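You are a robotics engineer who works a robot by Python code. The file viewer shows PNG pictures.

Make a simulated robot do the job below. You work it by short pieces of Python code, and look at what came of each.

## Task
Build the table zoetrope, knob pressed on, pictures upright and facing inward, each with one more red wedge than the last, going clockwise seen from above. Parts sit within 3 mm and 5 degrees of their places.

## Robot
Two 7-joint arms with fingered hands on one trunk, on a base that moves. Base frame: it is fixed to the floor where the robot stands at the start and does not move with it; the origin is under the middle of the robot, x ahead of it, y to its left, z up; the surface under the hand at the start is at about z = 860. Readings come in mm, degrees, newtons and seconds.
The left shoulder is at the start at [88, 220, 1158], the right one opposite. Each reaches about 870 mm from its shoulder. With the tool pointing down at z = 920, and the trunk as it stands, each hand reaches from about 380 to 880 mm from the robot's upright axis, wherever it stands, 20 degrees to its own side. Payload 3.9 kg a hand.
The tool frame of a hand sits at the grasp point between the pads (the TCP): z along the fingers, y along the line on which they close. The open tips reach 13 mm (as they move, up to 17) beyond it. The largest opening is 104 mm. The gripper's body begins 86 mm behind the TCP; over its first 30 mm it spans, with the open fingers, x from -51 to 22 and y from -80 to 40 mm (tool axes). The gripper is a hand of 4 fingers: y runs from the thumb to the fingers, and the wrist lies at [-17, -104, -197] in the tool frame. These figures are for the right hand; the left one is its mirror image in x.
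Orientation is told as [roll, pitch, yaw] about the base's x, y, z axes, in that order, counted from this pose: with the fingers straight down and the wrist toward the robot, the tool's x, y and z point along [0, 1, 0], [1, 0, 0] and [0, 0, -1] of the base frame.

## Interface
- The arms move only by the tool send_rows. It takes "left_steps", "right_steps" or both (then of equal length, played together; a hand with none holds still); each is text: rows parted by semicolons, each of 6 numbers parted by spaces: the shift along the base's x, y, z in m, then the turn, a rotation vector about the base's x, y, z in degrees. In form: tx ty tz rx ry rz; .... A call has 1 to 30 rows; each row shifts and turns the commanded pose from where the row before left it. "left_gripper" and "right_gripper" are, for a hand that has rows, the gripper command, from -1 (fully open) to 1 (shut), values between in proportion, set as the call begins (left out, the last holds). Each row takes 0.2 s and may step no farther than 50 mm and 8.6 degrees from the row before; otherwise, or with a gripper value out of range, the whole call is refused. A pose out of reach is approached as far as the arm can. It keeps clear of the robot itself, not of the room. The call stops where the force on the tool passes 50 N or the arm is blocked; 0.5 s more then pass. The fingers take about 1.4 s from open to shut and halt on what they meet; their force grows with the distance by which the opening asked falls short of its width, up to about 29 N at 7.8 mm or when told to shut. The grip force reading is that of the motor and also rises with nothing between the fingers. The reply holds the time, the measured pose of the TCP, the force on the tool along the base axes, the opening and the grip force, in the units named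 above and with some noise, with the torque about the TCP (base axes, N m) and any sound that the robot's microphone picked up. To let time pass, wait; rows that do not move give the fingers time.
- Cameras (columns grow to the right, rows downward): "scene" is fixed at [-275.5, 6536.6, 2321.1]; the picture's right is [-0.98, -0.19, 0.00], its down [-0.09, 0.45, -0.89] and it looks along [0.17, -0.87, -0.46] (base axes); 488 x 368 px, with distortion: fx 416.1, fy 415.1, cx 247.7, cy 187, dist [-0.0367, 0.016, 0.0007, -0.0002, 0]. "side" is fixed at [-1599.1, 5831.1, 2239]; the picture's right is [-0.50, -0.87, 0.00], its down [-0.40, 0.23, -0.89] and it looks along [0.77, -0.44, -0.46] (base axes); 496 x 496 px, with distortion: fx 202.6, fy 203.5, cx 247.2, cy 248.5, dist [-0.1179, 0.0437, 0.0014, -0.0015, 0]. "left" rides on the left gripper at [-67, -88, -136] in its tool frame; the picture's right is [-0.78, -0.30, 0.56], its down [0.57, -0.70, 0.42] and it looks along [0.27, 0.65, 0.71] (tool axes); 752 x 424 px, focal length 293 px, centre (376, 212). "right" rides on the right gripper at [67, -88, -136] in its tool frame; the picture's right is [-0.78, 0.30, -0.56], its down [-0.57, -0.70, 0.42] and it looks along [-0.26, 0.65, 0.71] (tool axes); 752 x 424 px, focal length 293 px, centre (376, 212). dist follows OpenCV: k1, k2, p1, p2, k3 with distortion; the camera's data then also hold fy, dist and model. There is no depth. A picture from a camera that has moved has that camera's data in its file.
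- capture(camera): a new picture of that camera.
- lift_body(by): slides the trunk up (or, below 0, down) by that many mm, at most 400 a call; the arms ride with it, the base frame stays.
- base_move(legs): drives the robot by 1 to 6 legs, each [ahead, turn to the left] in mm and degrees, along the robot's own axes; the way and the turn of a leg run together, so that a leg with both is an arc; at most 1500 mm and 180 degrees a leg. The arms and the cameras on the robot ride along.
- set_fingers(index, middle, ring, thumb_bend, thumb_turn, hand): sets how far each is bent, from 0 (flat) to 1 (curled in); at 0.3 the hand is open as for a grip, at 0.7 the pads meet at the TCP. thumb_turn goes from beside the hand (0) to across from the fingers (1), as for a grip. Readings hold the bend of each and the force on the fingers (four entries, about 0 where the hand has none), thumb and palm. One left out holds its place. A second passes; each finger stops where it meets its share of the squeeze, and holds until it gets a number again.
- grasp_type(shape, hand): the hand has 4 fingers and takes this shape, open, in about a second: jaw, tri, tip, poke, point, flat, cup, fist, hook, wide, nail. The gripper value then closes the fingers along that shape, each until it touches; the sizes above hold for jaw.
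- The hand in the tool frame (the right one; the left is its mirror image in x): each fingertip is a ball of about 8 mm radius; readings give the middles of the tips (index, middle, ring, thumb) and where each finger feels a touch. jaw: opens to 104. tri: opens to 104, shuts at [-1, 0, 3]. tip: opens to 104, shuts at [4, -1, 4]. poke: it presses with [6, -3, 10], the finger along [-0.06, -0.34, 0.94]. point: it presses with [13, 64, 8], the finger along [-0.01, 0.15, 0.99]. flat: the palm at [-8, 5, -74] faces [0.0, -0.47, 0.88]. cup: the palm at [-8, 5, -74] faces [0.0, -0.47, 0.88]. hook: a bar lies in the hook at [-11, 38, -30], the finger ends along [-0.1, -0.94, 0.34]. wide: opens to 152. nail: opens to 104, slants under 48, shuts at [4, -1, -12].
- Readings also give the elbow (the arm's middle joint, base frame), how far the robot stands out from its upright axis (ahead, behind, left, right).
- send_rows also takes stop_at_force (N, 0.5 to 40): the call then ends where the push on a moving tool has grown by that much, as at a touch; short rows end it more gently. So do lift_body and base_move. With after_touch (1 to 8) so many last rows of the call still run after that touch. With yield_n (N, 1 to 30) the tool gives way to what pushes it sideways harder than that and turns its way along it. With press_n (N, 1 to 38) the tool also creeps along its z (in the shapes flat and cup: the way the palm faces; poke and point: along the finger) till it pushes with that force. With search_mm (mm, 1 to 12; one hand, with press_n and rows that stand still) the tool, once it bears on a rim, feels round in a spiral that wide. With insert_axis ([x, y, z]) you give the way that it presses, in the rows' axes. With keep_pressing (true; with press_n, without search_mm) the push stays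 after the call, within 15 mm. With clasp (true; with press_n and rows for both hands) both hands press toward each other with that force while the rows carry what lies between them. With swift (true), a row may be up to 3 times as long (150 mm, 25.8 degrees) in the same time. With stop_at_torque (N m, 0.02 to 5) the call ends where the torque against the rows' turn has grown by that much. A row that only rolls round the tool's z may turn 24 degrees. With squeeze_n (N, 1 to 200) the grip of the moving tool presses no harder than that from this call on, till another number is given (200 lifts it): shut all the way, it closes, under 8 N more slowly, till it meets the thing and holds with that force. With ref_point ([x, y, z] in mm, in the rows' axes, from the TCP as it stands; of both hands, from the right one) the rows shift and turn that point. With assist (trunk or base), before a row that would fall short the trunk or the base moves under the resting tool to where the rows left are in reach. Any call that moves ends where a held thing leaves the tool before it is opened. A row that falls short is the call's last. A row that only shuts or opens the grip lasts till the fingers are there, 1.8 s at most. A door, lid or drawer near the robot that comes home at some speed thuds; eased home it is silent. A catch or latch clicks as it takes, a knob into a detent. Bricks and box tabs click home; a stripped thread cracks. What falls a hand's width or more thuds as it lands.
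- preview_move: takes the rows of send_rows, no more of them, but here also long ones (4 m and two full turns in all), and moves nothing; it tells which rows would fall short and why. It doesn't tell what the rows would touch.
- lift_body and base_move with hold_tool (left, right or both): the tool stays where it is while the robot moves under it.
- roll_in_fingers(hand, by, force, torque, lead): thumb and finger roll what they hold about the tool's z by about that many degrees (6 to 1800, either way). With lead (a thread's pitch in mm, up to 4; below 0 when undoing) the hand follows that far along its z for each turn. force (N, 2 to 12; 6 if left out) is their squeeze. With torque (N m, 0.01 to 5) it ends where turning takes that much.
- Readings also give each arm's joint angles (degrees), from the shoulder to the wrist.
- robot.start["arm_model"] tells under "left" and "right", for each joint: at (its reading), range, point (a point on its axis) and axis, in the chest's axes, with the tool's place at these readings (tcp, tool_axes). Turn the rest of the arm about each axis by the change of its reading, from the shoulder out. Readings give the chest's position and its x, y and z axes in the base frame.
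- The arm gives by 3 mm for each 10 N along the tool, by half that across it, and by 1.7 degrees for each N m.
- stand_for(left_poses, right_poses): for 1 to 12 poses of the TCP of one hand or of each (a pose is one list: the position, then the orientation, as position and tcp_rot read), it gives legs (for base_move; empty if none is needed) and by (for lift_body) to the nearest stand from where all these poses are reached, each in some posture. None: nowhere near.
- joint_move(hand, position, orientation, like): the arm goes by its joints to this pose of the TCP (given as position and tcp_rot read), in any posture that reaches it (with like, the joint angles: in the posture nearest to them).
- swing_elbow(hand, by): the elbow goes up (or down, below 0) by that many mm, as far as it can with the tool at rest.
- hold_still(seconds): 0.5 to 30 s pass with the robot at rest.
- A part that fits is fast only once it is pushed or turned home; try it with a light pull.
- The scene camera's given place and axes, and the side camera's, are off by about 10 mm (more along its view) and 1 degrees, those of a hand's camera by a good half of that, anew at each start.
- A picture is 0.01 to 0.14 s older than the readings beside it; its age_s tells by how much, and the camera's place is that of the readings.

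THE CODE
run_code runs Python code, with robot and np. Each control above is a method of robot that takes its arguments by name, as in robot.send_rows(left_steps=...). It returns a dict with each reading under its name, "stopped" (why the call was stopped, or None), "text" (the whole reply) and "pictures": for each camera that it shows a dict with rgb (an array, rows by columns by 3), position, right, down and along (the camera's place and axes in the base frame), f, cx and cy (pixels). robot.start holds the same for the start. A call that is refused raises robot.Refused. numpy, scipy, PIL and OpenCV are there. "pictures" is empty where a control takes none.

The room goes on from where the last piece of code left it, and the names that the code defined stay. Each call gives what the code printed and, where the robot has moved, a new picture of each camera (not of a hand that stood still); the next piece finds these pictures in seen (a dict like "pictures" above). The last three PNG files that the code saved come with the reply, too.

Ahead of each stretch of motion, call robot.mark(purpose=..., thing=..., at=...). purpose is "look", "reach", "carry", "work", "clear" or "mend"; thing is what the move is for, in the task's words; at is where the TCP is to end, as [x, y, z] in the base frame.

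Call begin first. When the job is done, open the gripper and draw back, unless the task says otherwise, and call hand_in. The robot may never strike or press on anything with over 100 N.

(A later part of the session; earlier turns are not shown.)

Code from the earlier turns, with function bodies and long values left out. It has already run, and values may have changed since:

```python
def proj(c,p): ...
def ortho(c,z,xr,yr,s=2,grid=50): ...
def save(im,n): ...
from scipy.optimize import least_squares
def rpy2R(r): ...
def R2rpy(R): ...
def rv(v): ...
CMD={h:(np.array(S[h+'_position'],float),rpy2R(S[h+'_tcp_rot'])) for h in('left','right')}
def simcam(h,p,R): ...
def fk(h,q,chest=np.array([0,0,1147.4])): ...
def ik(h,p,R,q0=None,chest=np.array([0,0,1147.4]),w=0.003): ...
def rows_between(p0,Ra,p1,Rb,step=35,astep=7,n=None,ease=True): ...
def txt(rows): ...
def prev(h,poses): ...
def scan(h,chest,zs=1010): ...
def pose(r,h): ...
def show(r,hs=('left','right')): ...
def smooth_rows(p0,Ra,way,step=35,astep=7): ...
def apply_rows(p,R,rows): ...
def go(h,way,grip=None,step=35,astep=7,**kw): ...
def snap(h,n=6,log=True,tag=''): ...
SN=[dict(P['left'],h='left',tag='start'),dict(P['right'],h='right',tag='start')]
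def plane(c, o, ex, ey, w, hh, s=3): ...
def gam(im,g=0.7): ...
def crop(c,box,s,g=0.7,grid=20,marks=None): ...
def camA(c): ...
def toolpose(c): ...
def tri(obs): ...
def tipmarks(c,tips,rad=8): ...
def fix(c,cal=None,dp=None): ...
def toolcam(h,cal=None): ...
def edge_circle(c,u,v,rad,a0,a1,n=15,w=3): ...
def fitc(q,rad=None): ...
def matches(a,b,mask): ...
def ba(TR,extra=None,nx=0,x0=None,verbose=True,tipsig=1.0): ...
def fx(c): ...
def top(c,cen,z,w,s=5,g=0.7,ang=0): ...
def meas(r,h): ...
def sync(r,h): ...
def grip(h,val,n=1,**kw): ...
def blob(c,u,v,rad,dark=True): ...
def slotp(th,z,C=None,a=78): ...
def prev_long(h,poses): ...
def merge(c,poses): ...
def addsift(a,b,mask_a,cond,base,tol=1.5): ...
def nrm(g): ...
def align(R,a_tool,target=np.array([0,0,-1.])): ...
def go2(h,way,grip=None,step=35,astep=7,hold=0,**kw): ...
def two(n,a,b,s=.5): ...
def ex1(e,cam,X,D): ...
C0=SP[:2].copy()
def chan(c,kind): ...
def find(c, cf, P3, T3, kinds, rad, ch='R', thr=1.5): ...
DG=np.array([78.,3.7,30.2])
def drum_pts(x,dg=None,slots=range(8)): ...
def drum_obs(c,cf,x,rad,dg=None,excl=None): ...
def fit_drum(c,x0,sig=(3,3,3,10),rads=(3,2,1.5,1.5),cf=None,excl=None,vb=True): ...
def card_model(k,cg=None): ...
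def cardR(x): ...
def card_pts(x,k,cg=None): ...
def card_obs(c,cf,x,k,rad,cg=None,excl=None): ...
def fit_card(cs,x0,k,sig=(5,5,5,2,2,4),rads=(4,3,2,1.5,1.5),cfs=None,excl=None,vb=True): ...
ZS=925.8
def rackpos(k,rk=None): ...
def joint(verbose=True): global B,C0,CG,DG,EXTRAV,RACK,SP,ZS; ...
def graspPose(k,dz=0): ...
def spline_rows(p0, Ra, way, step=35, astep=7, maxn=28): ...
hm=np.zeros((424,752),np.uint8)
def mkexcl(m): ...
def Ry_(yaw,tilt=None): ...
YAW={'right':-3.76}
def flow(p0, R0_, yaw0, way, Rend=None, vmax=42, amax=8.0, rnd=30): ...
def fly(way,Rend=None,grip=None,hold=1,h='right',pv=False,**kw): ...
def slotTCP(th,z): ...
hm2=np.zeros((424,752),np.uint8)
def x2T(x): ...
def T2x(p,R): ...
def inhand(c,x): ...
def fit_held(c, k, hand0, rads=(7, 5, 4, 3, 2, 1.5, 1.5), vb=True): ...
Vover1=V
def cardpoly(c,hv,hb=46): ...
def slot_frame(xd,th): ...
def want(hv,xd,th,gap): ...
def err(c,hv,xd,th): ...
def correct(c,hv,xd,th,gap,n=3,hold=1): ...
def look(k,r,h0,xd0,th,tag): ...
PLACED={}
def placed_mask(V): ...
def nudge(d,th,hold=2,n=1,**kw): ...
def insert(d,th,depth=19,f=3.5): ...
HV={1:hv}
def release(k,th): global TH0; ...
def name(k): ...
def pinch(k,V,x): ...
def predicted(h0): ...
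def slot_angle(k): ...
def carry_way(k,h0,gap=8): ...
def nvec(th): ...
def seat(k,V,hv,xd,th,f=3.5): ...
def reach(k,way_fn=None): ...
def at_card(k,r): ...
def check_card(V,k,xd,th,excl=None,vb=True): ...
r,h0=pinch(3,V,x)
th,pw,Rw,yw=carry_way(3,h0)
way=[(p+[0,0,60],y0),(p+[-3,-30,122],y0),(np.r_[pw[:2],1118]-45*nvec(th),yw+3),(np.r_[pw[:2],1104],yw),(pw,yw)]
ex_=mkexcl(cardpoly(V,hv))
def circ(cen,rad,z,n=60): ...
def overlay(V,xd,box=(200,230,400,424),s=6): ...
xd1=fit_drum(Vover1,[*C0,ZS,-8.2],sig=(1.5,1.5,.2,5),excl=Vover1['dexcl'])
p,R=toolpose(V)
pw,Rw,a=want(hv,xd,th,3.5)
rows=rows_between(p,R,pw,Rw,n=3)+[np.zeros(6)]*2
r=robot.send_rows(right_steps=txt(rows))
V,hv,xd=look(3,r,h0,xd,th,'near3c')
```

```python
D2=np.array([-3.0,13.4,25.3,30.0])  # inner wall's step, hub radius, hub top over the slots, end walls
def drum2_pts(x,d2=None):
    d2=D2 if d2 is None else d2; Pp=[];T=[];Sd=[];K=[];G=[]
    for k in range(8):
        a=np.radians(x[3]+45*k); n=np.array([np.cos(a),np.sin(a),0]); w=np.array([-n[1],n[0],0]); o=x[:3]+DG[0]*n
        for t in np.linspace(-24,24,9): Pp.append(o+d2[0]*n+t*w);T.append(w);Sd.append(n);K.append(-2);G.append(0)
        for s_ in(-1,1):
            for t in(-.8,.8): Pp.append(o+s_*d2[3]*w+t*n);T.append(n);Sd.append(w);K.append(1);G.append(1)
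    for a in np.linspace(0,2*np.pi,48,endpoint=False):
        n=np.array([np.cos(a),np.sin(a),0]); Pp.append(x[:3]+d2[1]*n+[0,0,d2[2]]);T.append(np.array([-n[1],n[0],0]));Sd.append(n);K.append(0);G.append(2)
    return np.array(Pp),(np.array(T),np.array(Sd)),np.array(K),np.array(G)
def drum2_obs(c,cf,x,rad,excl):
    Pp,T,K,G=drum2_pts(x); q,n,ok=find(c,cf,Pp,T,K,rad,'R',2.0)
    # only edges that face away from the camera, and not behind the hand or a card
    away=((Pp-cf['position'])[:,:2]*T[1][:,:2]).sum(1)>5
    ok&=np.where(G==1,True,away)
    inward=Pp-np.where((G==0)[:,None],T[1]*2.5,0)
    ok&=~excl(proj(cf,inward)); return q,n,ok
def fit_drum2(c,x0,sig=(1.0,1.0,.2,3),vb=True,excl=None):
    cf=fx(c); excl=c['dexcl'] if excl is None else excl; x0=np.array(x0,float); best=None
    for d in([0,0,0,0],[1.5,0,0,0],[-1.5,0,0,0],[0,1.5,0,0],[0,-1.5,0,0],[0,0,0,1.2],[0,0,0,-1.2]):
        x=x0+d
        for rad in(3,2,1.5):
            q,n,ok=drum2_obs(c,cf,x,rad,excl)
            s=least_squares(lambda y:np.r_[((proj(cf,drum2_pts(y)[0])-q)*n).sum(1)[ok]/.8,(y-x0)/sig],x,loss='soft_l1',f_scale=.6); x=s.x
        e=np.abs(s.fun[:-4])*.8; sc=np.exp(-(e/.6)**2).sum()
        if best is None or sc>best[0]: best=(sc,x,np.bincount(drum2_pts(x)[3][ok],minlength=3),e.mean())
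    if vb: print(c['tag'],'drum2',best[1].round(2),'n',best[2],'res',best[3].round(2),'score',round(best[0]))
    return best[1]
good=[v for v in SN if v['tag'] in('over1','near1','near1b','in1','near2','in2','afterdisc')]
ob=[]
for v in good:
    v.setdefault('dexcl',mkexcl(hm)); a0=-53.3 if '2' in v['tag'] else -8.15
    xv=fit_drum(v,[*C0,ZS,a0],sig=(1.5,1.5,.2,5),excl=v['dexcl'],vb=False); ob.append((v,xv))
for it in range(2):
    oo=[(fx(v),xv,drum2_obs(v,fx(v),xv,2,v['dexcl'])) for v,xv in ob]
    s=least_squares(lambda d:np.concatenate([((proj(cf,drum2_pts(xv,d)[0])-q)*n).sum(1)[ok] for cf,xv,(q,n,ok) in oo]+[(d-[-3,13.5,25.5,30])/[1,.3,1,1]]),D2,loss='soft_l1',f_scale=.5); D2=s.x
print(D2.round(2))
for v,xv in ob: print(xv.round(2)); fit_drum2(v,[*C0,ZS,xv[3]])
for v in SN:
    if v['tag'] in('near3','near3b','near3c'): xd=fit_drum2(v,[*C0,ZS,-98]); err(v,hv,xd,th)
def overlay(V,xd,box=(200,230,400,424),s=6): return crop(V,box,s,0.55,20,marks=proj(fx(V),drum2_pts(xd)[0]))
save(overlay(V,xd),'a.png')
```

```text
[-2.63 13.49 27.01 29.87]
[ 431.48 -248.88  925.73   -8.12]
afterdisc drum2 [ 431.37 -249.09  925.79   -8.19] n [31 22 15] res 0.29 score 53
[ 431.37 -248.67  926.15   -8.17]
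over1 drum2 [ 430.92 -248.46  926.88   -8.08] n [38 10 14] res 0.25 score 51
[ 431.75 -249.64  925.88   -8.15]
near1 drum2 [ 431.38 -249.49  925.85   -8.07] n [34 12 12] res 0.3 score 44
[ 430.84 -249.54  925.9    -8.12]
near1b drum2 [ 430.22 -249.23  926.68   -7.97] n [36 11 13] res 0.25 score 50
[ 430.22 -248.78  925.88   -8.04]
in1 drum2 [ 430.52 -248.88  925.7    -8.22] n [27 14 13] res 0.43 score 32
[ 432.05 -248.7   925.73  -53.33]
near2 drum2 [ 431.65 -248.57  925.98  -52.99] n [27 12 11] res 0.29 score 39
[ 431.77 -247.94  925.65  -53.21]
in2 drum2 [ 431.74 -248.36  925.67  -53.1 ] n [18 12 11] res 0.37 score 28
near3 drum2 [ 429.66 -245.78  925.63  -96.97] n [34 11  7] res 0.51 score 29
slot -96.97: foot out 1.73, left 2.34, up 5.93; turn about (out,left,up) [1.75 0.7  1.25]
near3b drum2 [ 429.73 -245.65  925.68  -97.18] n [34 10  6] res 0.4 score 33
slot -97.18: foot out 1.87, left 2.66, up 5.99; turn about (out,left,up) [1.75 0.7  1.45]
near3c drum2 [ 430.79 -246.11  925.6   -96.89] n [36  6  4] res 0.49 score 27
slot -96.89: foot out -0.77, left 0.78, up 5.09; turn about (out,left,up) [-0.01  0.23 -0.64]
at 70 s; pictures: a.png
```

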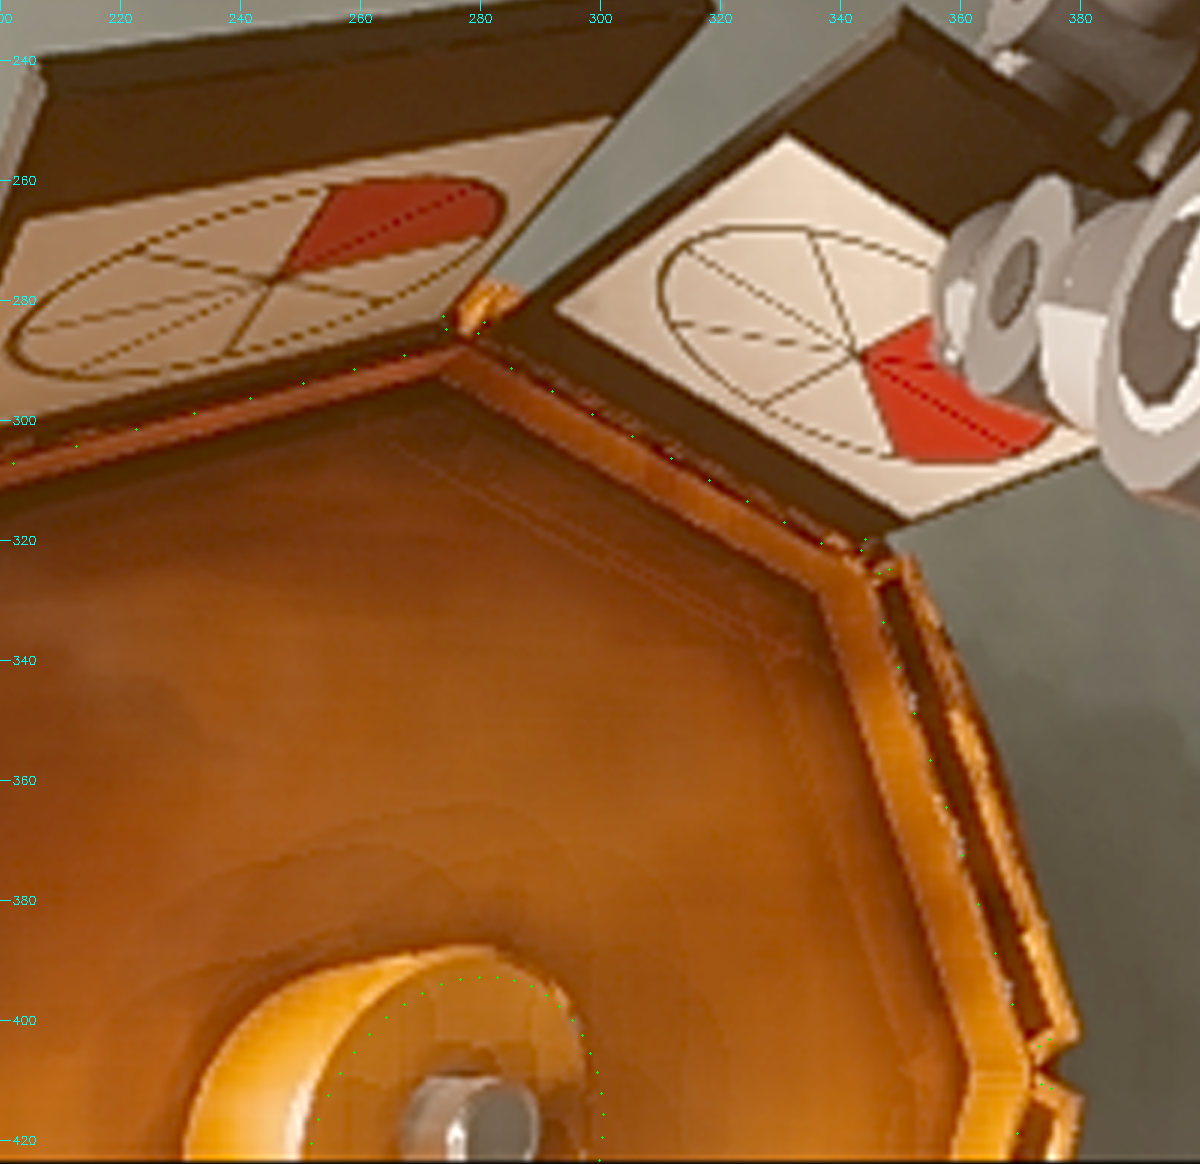

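```python
def hub_fit(c,x0=None,z=None,rad_=13.49,vb=True):
    cf=fx(c); z=ZS+27.0 if z is None else z; best=None
    a=np.linspace(0,2*np.pi,90,endpoint=False); n3=np.c_[np.cos(a),np.sin(a),0*a]; t3=np.c_[-np.sin(a),np.cos(a),0*a]
    def pts(y): return np.r_[y,z]+rad_*n3
    for d in([0,0],[1.5,0],[-1.5,0],[0,1.5],[0,-1.5]):
        y=C0+d
        for rad in(3,2,1.5):
            Pp=pts(y); q,n,ok=find(c,cf,Pp,(t3,n3),np.zeros(90),rad,'R',1.5); ok&=~c['dexcl'](proj(cf,Pp))
            v=(Pp-cf['position'])[:,:2]; ok&=(v*n3[:,:2]).sum(1)/np.linalg.norm(v,axis=1)>-0.1
            s=least_squares(lambda u:np.r_[((proj(cf,pts(u))-q)*n).sum(1)[ok]/.6,(u-C0)/2],y,loss='soft_l1',f_scale=.8); y=s.x
        e=np.abs(s.fun[:-2])*.6; sc=np.exp(-(e/.5)**2).sum()
        if best is None or sc>best[0]: best=(sc,y,ok.sum(),e.mean())
    if vb: print(c['tag'],'hub',best[1].round(2),'n',best[2],'res',best[3].round(2),'score',round(best[0]))
    return best[1]
for v,xv in ob: print(xv.round(2),end=' '); hub_fit(v)
for v in SN:
    if v['tag'] in('near3','near3b','near3c'):
        y=hub_fit(v); xd=fit_drum(v,[*y,ZS,-98],sig=(.1,.1,.1,3),excl=v['dexcl']); err(v,hv,xd,th)
        for k in(1,2): check_card(v,k,xd,PLACED[k],mkexcl(cardpoly(v,hv)))
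def overlay(V,xd,box=(200,230,400,424),s=6):
    cf=fx(V); return crop(V,box,s,0.55,20,marks=np.vstack([proj(cf,drum_pts(xd)[0]),proj(cf,circ(xd,13.49,ZS+27)),proj(cf,circ(xd,3.9,963,20))]))
save(overlay(V,xd),'a.png')
```

```text
[ 431.48 -248.88  925.73   -8.12] afterdisc hub [ 430.01 -249.11] n 35 res 0.32 score 25
[ 431.37 -248.67  926.15   -8.17] over1 hub [ 430.83 -248.86] n 31 res 0.36 score 21
[ 431.75 -249.64  925.88   -8.15] near1 hub [ 431.36 -249.59] n 24 res 0.14 score 22
[ 430.84 -249.54  925.9    -8.12] near1b hub [ 430.28 -249.5 ] n 26 res 0.15 score 23
[ 430.22 -248.78  925.88   -8.04] in1 hub [ 430.61 -249.11] n 27 res 0.16 score 23
[ 432.05 -248.7   925.73  -53.33] near2 hub [ 432.6  -248.98] n 28 res 0.37 score 18
[ 431.77 -247.94  925.65  -53.21] in2 hub [ 431.61 -248.64] n 26 res 0.27 score 19
near3 hub [ 432.37 -247.78] n 24 res 0.48 score 13
near3 drum [ 432.28 -247.81  925.73  -98.28] n 28 res 0.47
slot -98.28: foot out 0.03, left 1.27, up 5.93; turn about (out,left,up) [1.75 0.72 2.55]
card 1 foot [ -1.7   0.7 -12.1] middle [-0.7  0.3 -0.1] turn [0.5 1.2 0.2] inl 67 / 74 0.17
card 2 foot [ -1.7  -0.7 -11.8] middle [ 2.  -0.3  0.1] turn [-0.5  4.5  0.2] inl 74 / 76 0.12
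near3b hub [ 432.27 -247.77] n 25 res 0.54 score 11
near3b drum [ 432.12 -247.79  925.74  -98.1 ] n 29 res 0.59
slot -98.10: foot out 0.04, left 1.28, up 5.99; turn about (out,left,up) [1.75 0.71 2.37]
card 1 foot [ -1.6   0.4 -12.1] middle [-0.5 -0.  -0.1] turn [0.5 1.3 0.1] inl 62 / 70 0.2
card 2 foot [ -1.6  -0.9 -11.8] middle [ 2.1 -0.5  0. ] turn [-0.4  4.5  0. ] inl 76 / 77 0.12
near3c hub [ 433.06 -248.16] n 21 res 0.39 score 12
near3c drum [ 432.98 -248.17  925.73  -98.38] n 25 res 0.62
slot -98.38: foot out -2.53, left 0.32, up 5.09; turn about (out,left,up) [-0.02  0.23  0.85]
card 1 foot [ -1.4   1.5 -12.1] middle [-0.2  0.8 -0.1] turn [0.8 1.5 0.4] inl 46 / 53 0.2
card 2 foot [ -1.7   0.  -11.7] middle [2.1 0.4 0.2] turn [-0.4  4.6  0.3] inl 74 / 77 0.13
at 70 s; pictures: a.png
```

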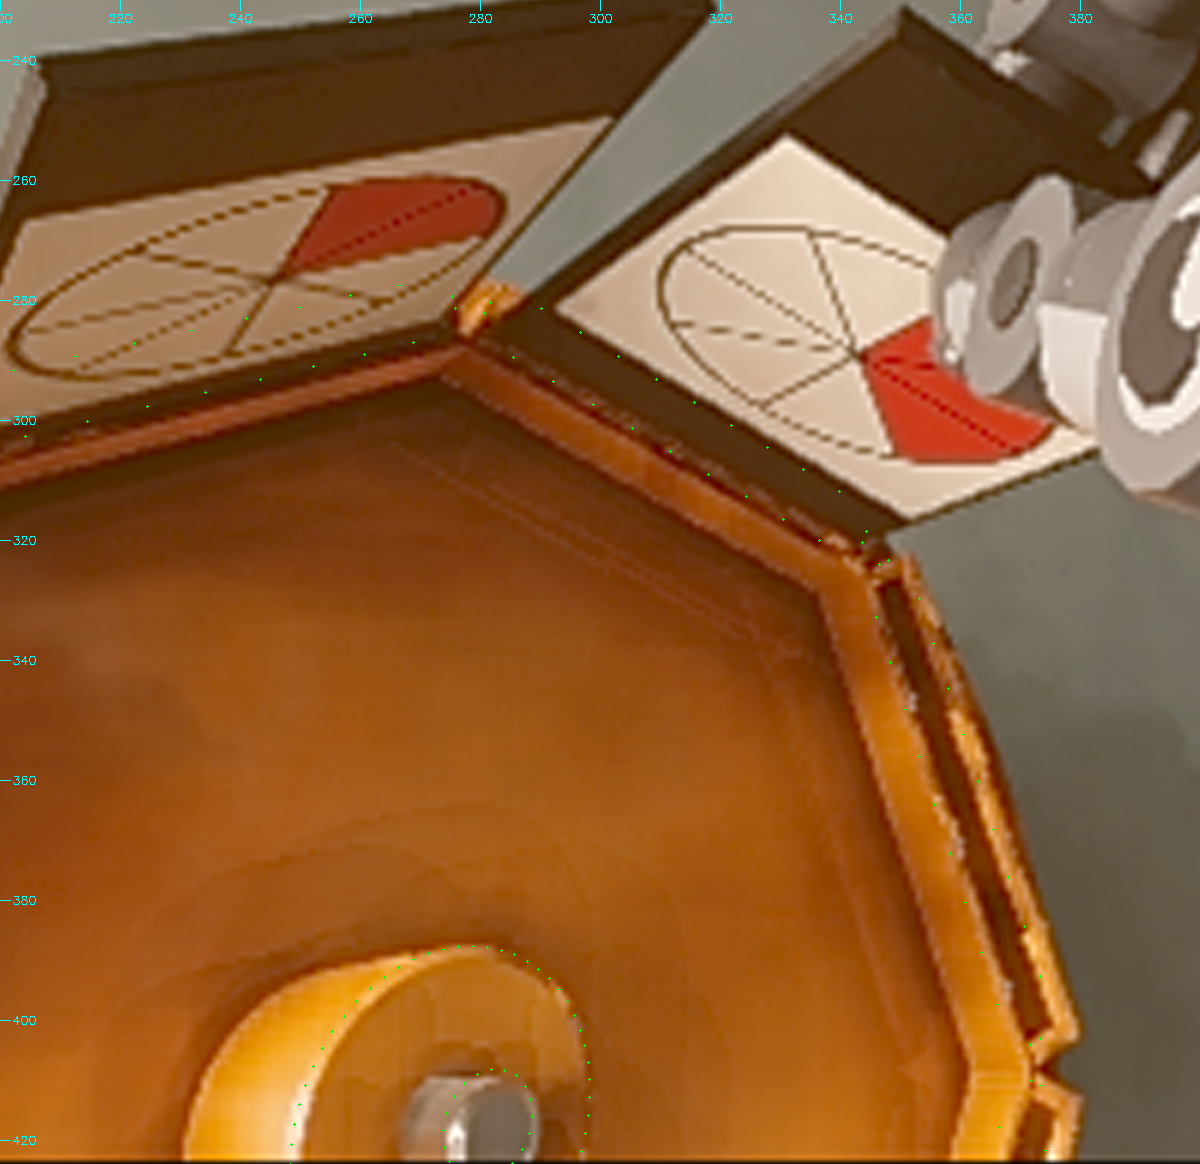

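```python
xd=np.array([432.3,-247.6,ZS,-97.9]); err(V,hv,xd,th)
ANCH={}
def set_anchor(V,xd,ks,excl):
    for k in ks:
        x=check_card(V,k,xd,PLACED[k],excl); o,Rs,a=slot_frame(xd,PLACED[k]); ANCH[k]=(Rs.T@(x[:3]-o),Rs.T@cardR(x))
def anchored(V,xd0,ks,excl):
    cf=fx(V); x=np.array(xd0,float); x0=x.copy()
    def cx(y,k):
        o,Rs,a=slot_frame(y,PLACED[k]); return T2x(o+[0,0,y[2]-ZS]+Rs@ANCH[k][0],Rs@ANCH[k][1])
    for rad in(5,4,3,2,1.5,1.5):
        ob=[card_obs(V,cf,cx(x,k),k,rad,None,excl) for k in ks]
        s=least_squares(lambda y:np.concatenate([((proj(cf,card_pts(cx(y,k),k)[0])-q)*n).sum(1)[ok]/.5 for k,(q,n,ok) in zip(ks,ob)]+[(y-x0)/[2,2,.5,.3]]),x,loss='soft_l1'); x=s.x
    print('anchored',x.round(2),[int(o[2].sum()) for o in ob],(np.abs(s.fun[:-4]).mean()*.5).round(2)); return x
set_anchor(V,xd,(1,2),mkexcl(cardpoly(V,hv)))
r=nudge([1.2,-0.1,-0.8],th,hold=3)
V,hv,xd_=look(3,r,h0,xd,th,'near3d'); hub_fit(V)
xd=anchored(V,xd,(1,2),mkexcl(cardpoly(V,hv))); err(V,hv,xd,th)
print('cmd',CMD['right'][0].round(2),R2rpy(CMD['right'][1]).round(2),'meas',toolpose(V)[0].round(2),R2rpy(toolpose(V)[1]).round(2))
save(overlay(V,xd),'a.png')
```

```text
slot -97.90: foot out -2.06, left 0.44, up 5.09; turn about (out,left,up) [-0.02  0.23  0.37]
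card 1 foot [ -0.6   0.4 -12.2] middle [ 0.6 -0.3 -0.2] turn [ 0.9  1.5 -0.1] inl 45 / 53 0.2
card 2 foot [ -0.9  -0.4 -11.6] middle [ 3.  -0.1  0.2] turn [-0.4  4.6 -0.2] inl 75 / 77 0.13
t 70.6 stopped None
right [421.6, -327.6, 1013.9] [-0.2, -3.1, -98.0] F [-0.7, 0.3, 0.2] T [0.01, 0.01, 0.0] open 1.5 gf 15.8 q [61.2, 70.8, -99.5, 122.5, 56.3, -96.2, 172.5]
held 3 change [ 0.55 -0.71 -0.44  3.37  0.55  0.13] inliers 61 / 62 res 0.13 centre in tool [-0.58 -5.96 39.14]
near3d drum [ 430.45 -246.38  925.74  -97.26] n 51 res 0.44
slot -97.26: foot out 0.89, left 1.00, up 4.20; turn about (out,left,up) [-0.02  0.12 -0.22]
near3d hub [ 432.13 -248.49] n 24 res 0.27 score 18
anchored [ 431.66 -247.97  925.67  -97.9 ] [50, 78] 0.15
slot -97.90: foot out -0.54, left 0.48, up 4.20; turn about (out,left,up) [-0.02  0.12  0.43]
cmd [ 421.98 -328.04 1013.94] [ -0.37  -3.19 -97.73] meas [ 421.93 -326.95 1013.3 ] [ -0.23  -3.03 -97.77]
at 71 s; pictures: scene, side, a.png
```

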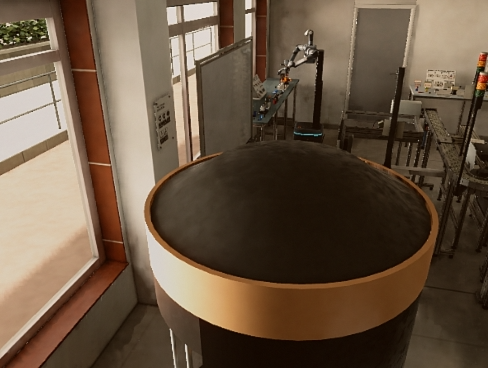

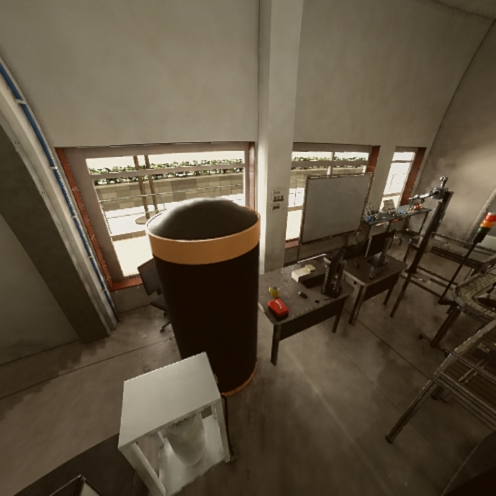

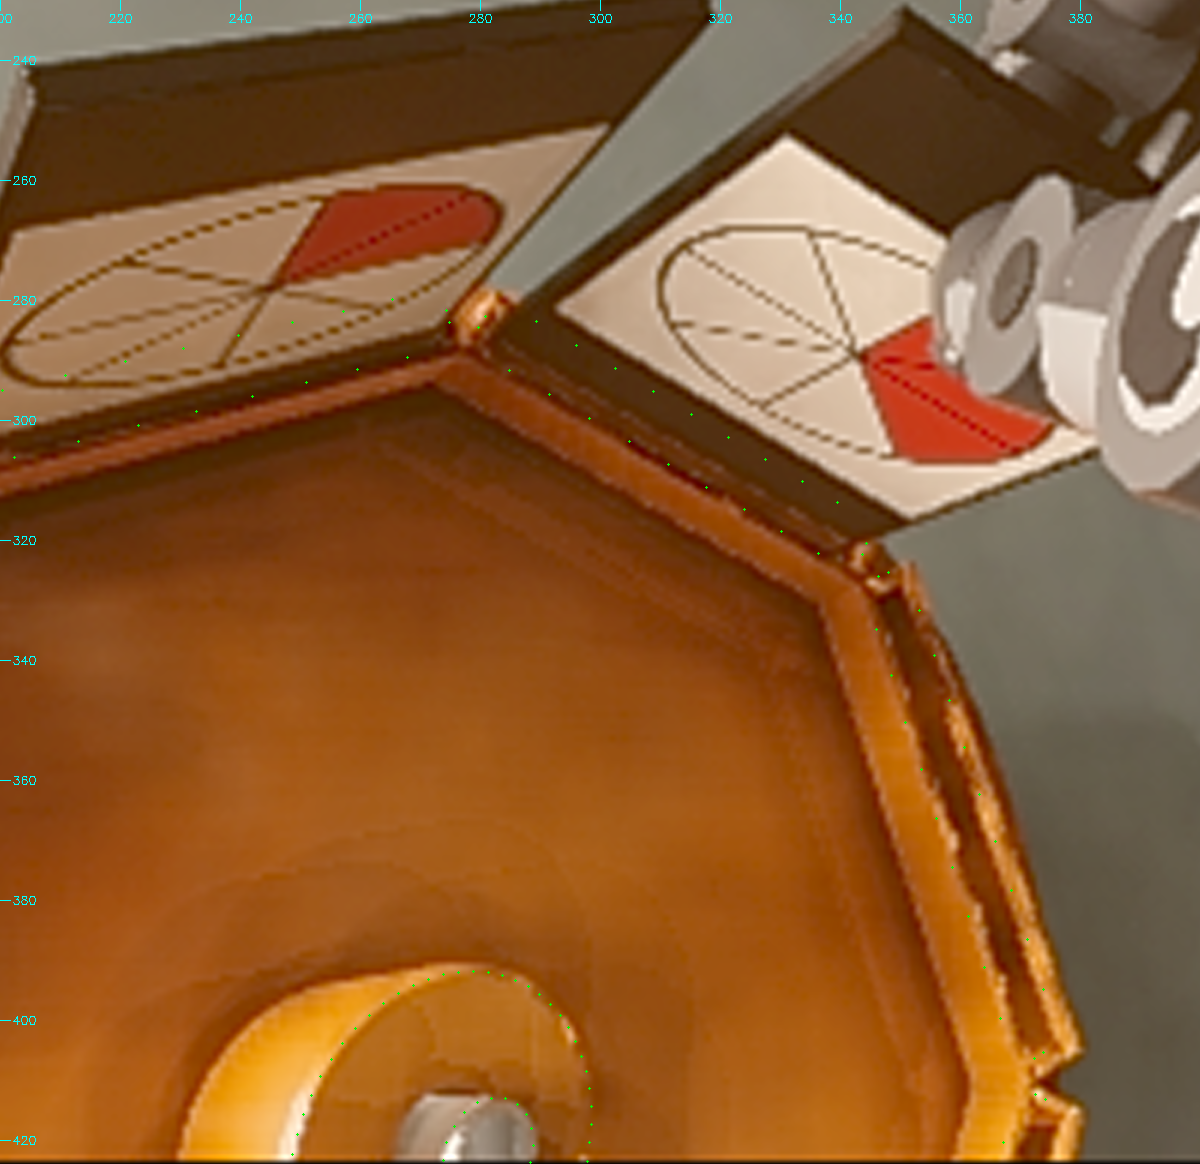

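```python
HV[3]=hv
r=insert([0.3,-0.3],th,depth=20)
V,hv,xd_=look(3,r,h0,xd,th,'in3'); hub_fit(V)
xd=anchored(V,xd,(1,2),mkexcl(cardpoly(V,hv))); err(V,hv,xd,th)
save(overlay(V,xd),'a.png')
```

```text
t 73.5 stopped stopped in row 12 (right hand): the force on the tool changed by as much as was asked; the commanded pose now lies on the row's line, as far along as the tool got
right [421.7, -328.8, 996.5] [-0.2, -3.1, -98.0] F [-0.9, -0.2, 1.4] T [0.01, 0.01, -0.01] open 1.8 gf 15.8 q [58.9, 69.2, -98.8, 120.3, 54.6, -95.7, 172.4]
[9.0, 5.5, 0.0, 0.0, 14.6, 0.0] []
held 3 change [ 0.51 -0.59 -0.54  3.69 -0.23  0.4 ] inliers 61 / 62 res 0.12 centre in tool [-1.09 -6.05 39.01]
in3 drum [ 430.56 -246.85  925.59  -97.  ] n 42 res 0.47
slot -97.00: foot out 1.64, left -0.35, up -12.68; turn about (out,left,up) [-0.8   0.41 -0.79]
in3 hub [ 431.79 -249.45] n 23 res 0.37 score 14
anchored [ 431.04 -249.09  924.96  -97.61] [42, 77] 0.37
slot -97.61: foot out -0.51, left -0.27, up -12.68; turn about (out,left,up) [-0.8   0.4  -0.18]
at 74 s; pictures: scene, right, side, a.png
```

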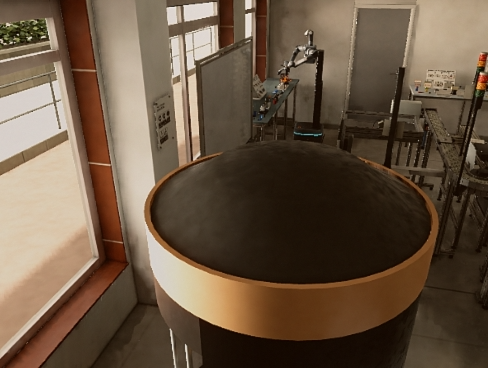

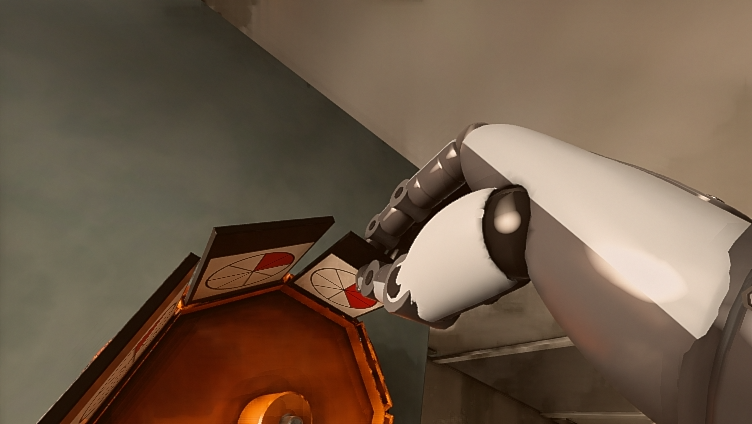

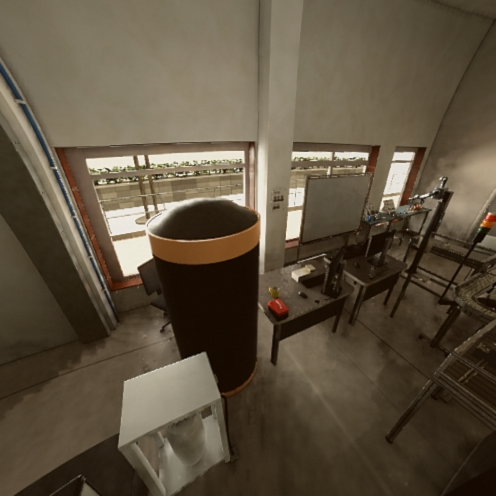

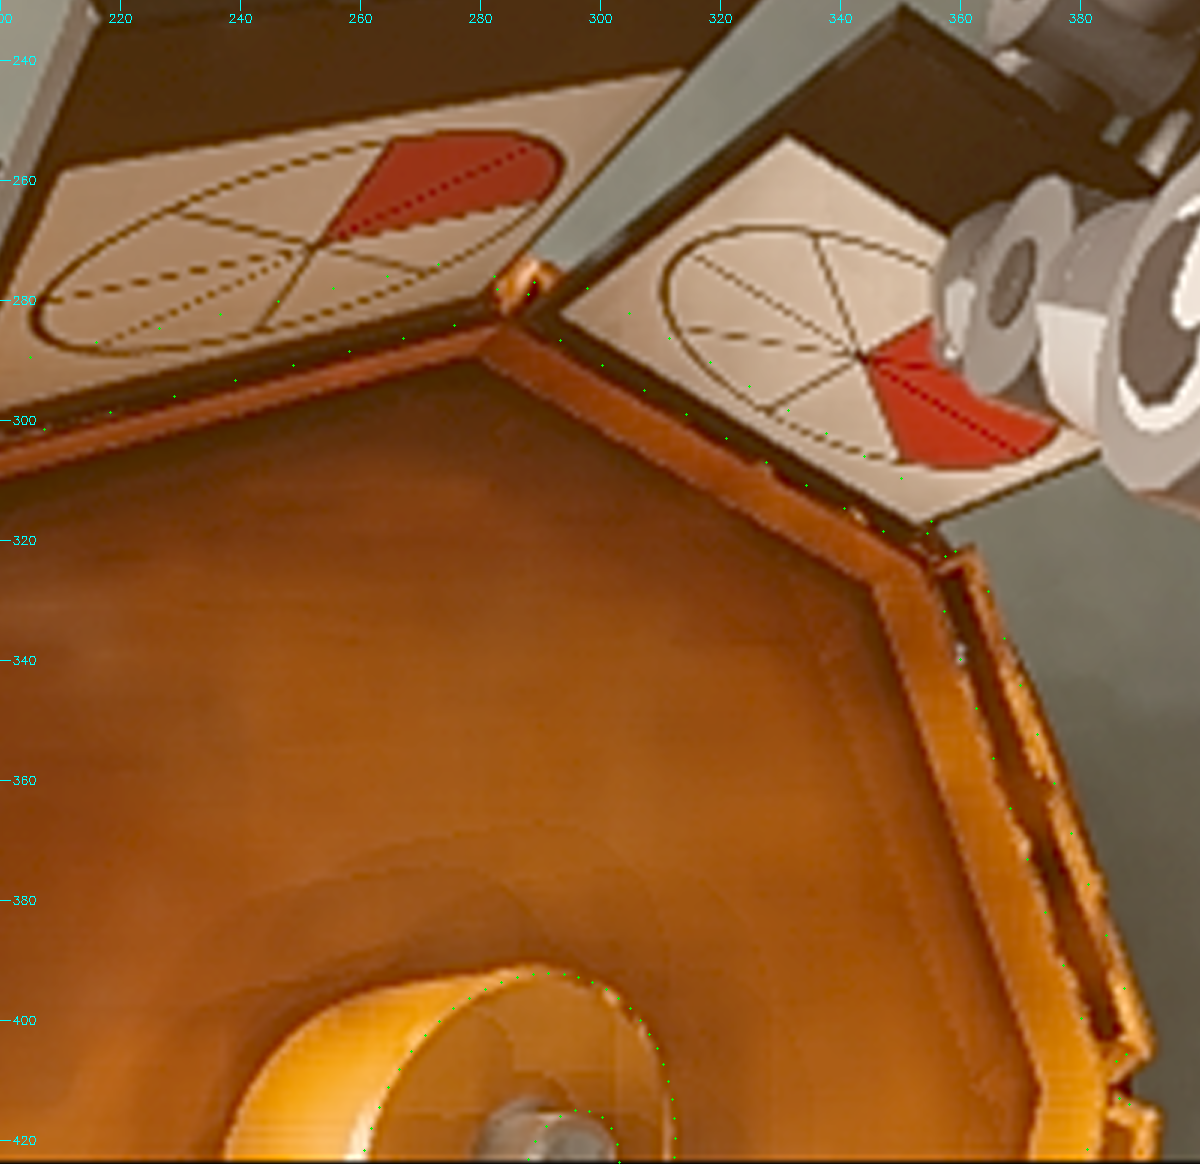

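```python
def release2(k,th):
    robot.mark(purpose='clear',thing=name(k),at=[float(v) for v in (CMD['right'][0]+[0,0,40]).round()])
    rows=[np.r_[-1.0*nvec(th)/1000,0,0,0]]+[np.zeros(6)]*4
    r=robot.send_rows(right_steps=txt(rows),right_gripper=0.82); CMD['right']=apply_rows(*CMD['right'],rows); show(r,('right',)); print(r['right_fingertips'],r['right_finger forces'])
    V=snap('right',6,tag='rel%d'%k); merge(V,[r['right_position']]); PLACED[k]=th
    V['cexcl']=mkexcl(np.maximum(hm2,np.roll(hm2,(6,-3),(0,1)))); V['dexcl']=mkexcl(np.maximum(hm2,placed_mask(V)))
    return r,V
r,V=release2(3,xd[3])
y=hub_fit(V); xd=anchored(V,xd,(2,),V['cexcl'])
xs=[check_card(V,k,xd,PLACED[k],V['cexcl']) for k in(2,3)]
save(crop(V,(170,200,420,400),4.5,0.6,marks=np.vstack([proj(fx(V),card_pts(x_,k)[0]) for x_,k in zip(xs,(2,3))])),'a.png')
```

```text
t 75.0 stopped None
right [421.3, -328.4, 995.9] [-0.2, -3.1, -98.0] F [0.5, -0.5, -0.5] T [0.03, -0.01, 0.01] open 9.5 gf 0.1 q [58.8, 69.3, -98.9, 120.5, 54.5, -95.7, 172.5]
[[7.8, 11.5, 3.8], [-10.7, 11.6, 3.4], [-30.1, -6.5, -56.1], [0.3, -13.3, 3.1]] [0.0, 0.0, 0.0, 0.0, 0.0, 0.0]
rel3 hub [ 432.57 -248.02] n 22 res 0.37 score 15
anchored [ 432.33 -248.64  925.13  -98.29] [78] 0.19
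card 2 foot [ -0.8   0.2 -11.6] middle [2.8 0.1 0.2] turn [ 0.1  4.4 -0.2] inl 75 / 78 0.12
card 3 foot [ -0.6  -0.5 -11.6] middle [0.1 0.3 0.4] turn [-0.9  0.8 -0.2] inl 54 / 55 0.12
at 75 s; pictures: scene, right, side, a.png
```

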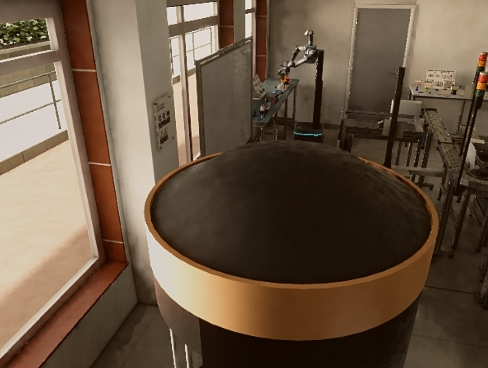

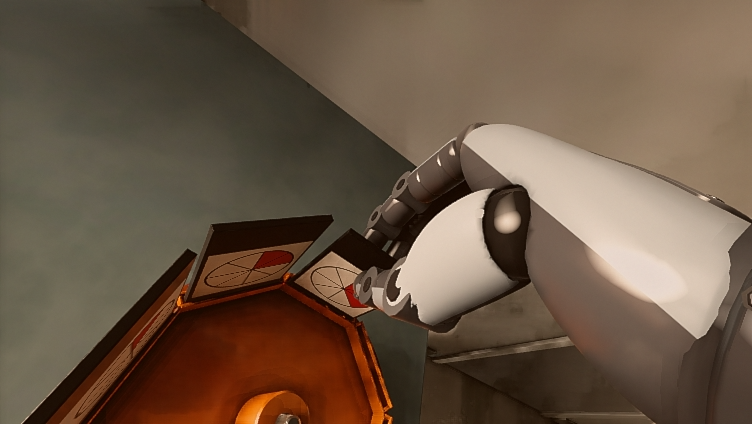

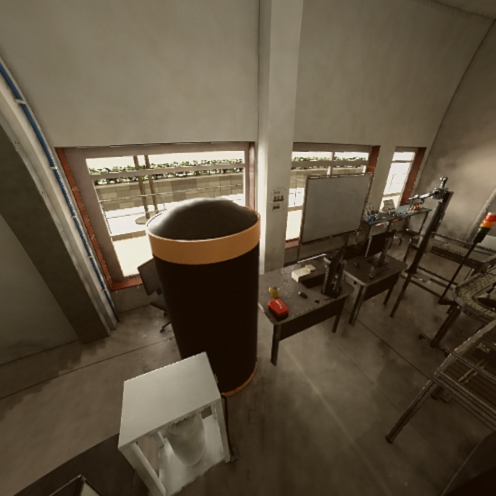

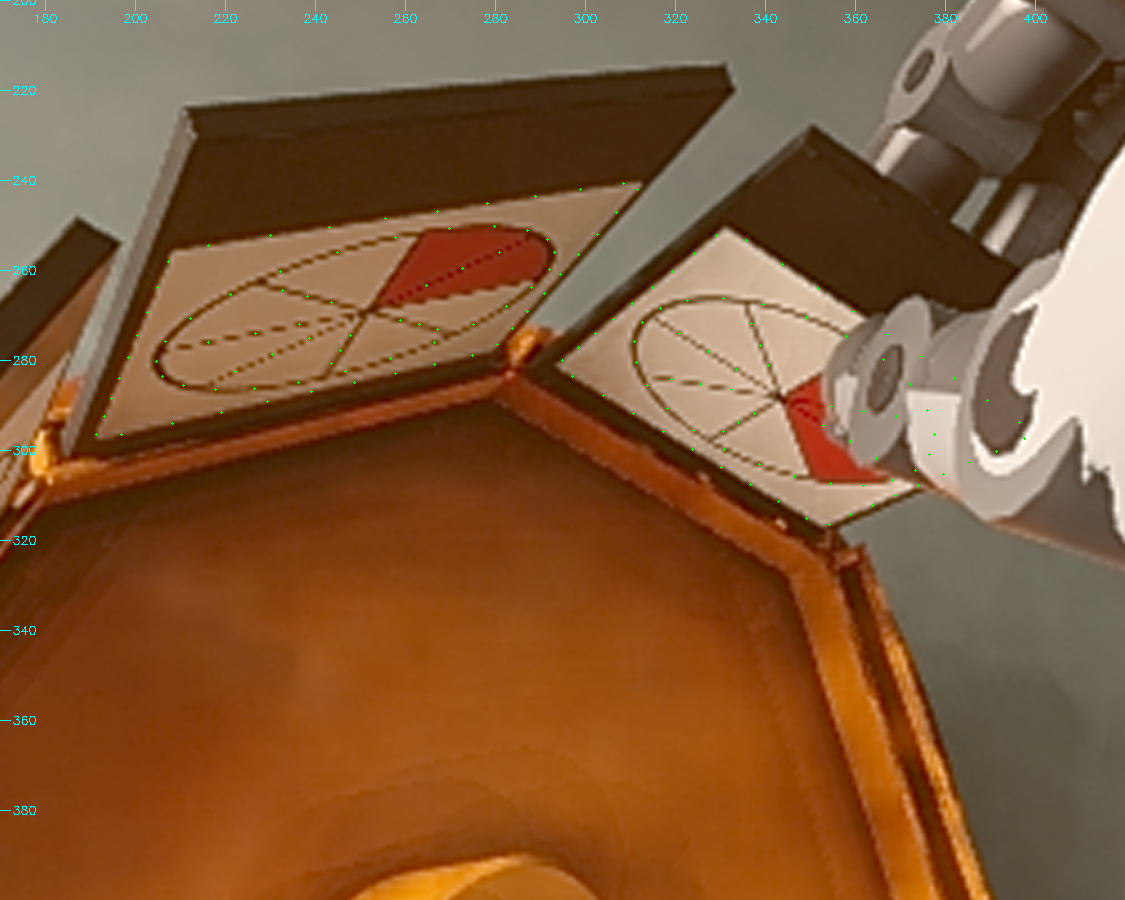

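```python
a3=-98.0; PLACED.update({1:a3+90,2:a3+45,3:a3}); th2=PLACED[2]
p=CMD['right'][0]; YAW['right']=float(R2rpy(CMD['right'][1])[2])
t2=np.r_[C0,1001]+(DG[0]+0.8)*nvec(th2)+1.0*nvec(th2+90)
robot.mark(purpose='mend',thing=name(2),at=[float(v) for v in t2.round()])
way=[(p+[0,0,42],YAW['right']),(t2+[0,0,38],th2),(t2,th2)]
fly(way,pv=True,rnd=14,vmax=30)
r=fly(way,grip=0.45,hold=2,rnd=14,vmax=30)
V=snap('right',6,tag='mend2'); merge(V,[r['right_position']]); V['cexcl']=mkexcl(hm); V['dexcl']=mkexcl(np.maximum(hm,placed_mask(V)))
y=hub_fit(V); xd=np.r_[y,ZS,th2]
xs=[check_card(V,k,xd,PLACED[k],V['cexcl']) for k in(1,2)]
p,R=toolpose(V); print('top of card 2 in tool',(R.T@(xs[1][:3]+cardR(xs[1])@[2,0,40]-p)).round(1),r['right_fingertips'])
save(crop(V,(170,200,420,400),4.5,0.6,marks=np.vstack([proj(fx(V),card_pts(x_,k)[0]) for x_,k in zip(xs,(1,2))])),'a.png')
```

```text
12 rows: every row is in reach
t 77.7 stopped None
right [479.1, -311.9, 1001.8] [0.4, -0.1, -53.3] F [0.7, 0.0, 0.2] T [-0.03, -0.02, -0.02] open 28.2 gf 0.0 q [60.0, 75.7, -104.6, 121.9, 27.5, -75.0, 138.8]
cmd [ 479.7 -311.2 1001. ] [  0.   0. -53.] [0.1, 0.0, 0.0, 0.0, 0.1, 0.1]
mend2 hub [ 431.96 -248.65] n 28 res 0.26 score 21
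card 1 foot [ -1.    0.1 -12. ] middle [-0.4 -0.7 -0. ] turn [ 0.9  0.7 -0.3] inl 66 / 75 0.15
card 2 foot [ -1.3  -1.2 -11.7] middle [ 2.2 -1.1  0.1] turn [-0.1  4.3 -0.6] inl 50 / 52 0.13
top of card 2 in tool [-0.8  4.3  4.5] [[8.8, 21.5, 3.9], [-10.8, 22.1, 3.6], [-29.2, -7.5, -54.2], [-0.2, -23.2, 3.1]]
at 78 s; pictures: scene, right, side, a.png
```

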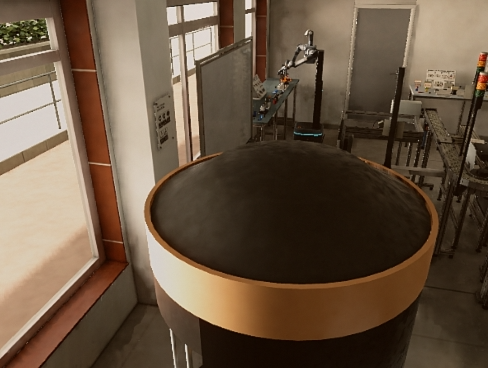

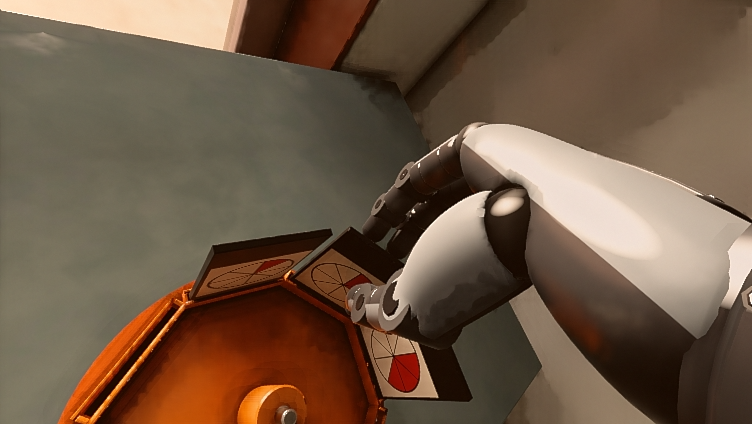

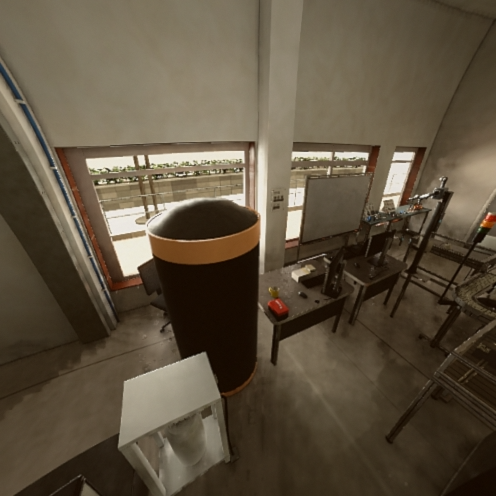

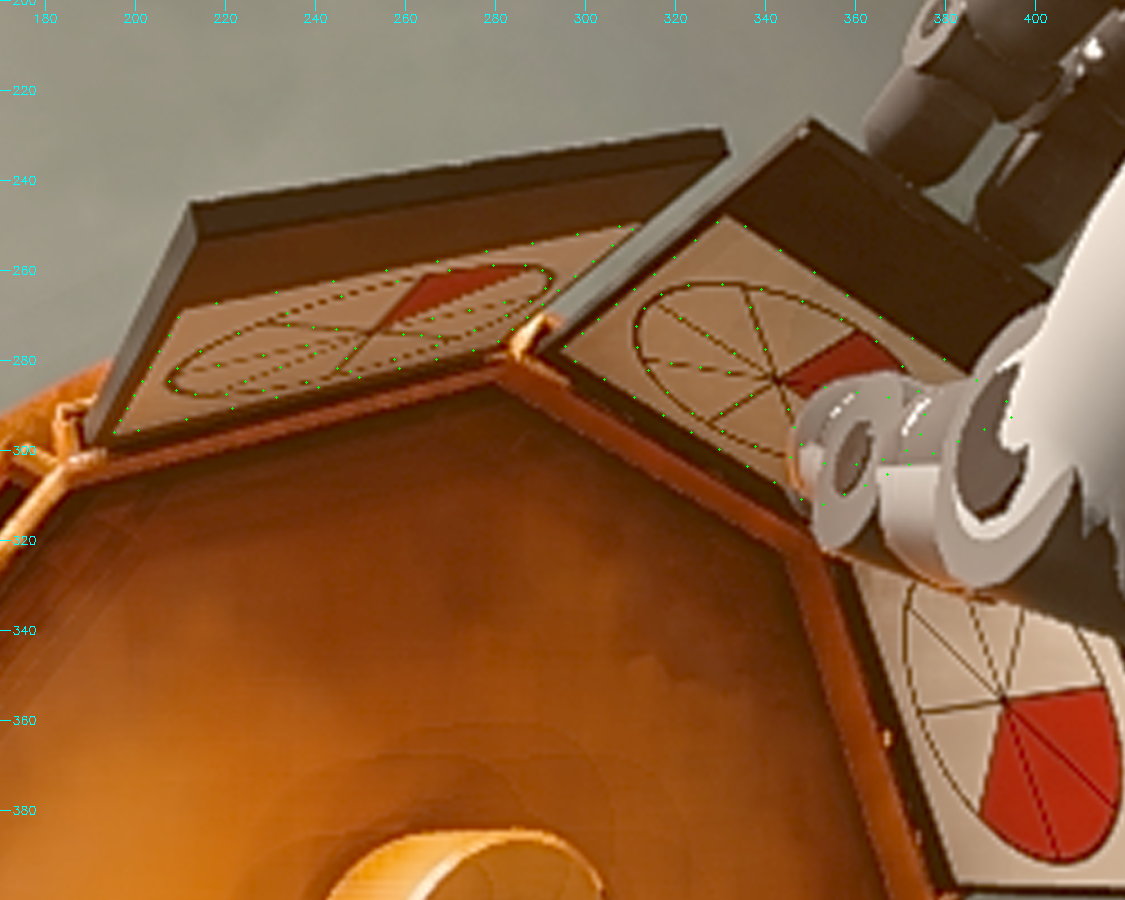

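```python
r=grip('right',0.865,n=4)
V=snap('right',6,tag='mend2b'); merge(V,[r['right_position']]); V['cexcl']=mkexcl(np.maximum(hm2,np.roll(hm2,(6,-3),(0,1)))); V['dexcl']=mkexcl(np.maximum(hm2,placed_mask(V)))
y=hub_fit(V); xd=np.r_[y,ZS,th2]
xs=[check_card(V,k,xd,PLACED[k],V['cexcl']) for k in(1,2,3)]
save(crop(V,(170,200,480,424),4,0.6,marks=np.vstack([proj(fx(V),card_pts(x_,k)[0]) for x_,k in zip(xs,(1,2,3))])),'a.png')
```

```text
t 79.8 stopped None
right [479.1, -312.1, 1001.9] [0.4, -0.1, -53.3] F [0.1, -0.1, 0.6] T [0.02, -0.01, 0.01] open 6.7 gf 3.6 q [60.0, 75.7, -104.6, 121.9, 27.5, -75.0, 138.8]
[[6.8, 8.9, 2.6], [-10.7, 8.6, 3.2], [-29.7, -6.1, -62.2], [0.0, -8.6, 0.6]] [2.0, 1.4, 0.1, 0.1, 3.4, 0.1]
mend2b hub [ 432.05 -248.52] n 28 res 0.31 score 19
card 1 foot [ -1.1  -0.2 -12. ] middle [-0.4 -1.  -0. ] turn [ 0.9  0.8 -0.4] inl 68 / 75 0.14
card 2 foot [ -0.9  -1.5 -12. ] middle [-0.2 -1.4  0. ] turn [-0.2  0.9 -1.3] inl 58 / 58 0.1
card 3 foot [ -0.4  -2.  -10.8] middle [ 0.1 -1.4  1.2] turn [-0.7  0.6 -0.2] inl 71 / 73 0.11
at 80 s; pictures: scene, right, side, a.png
```

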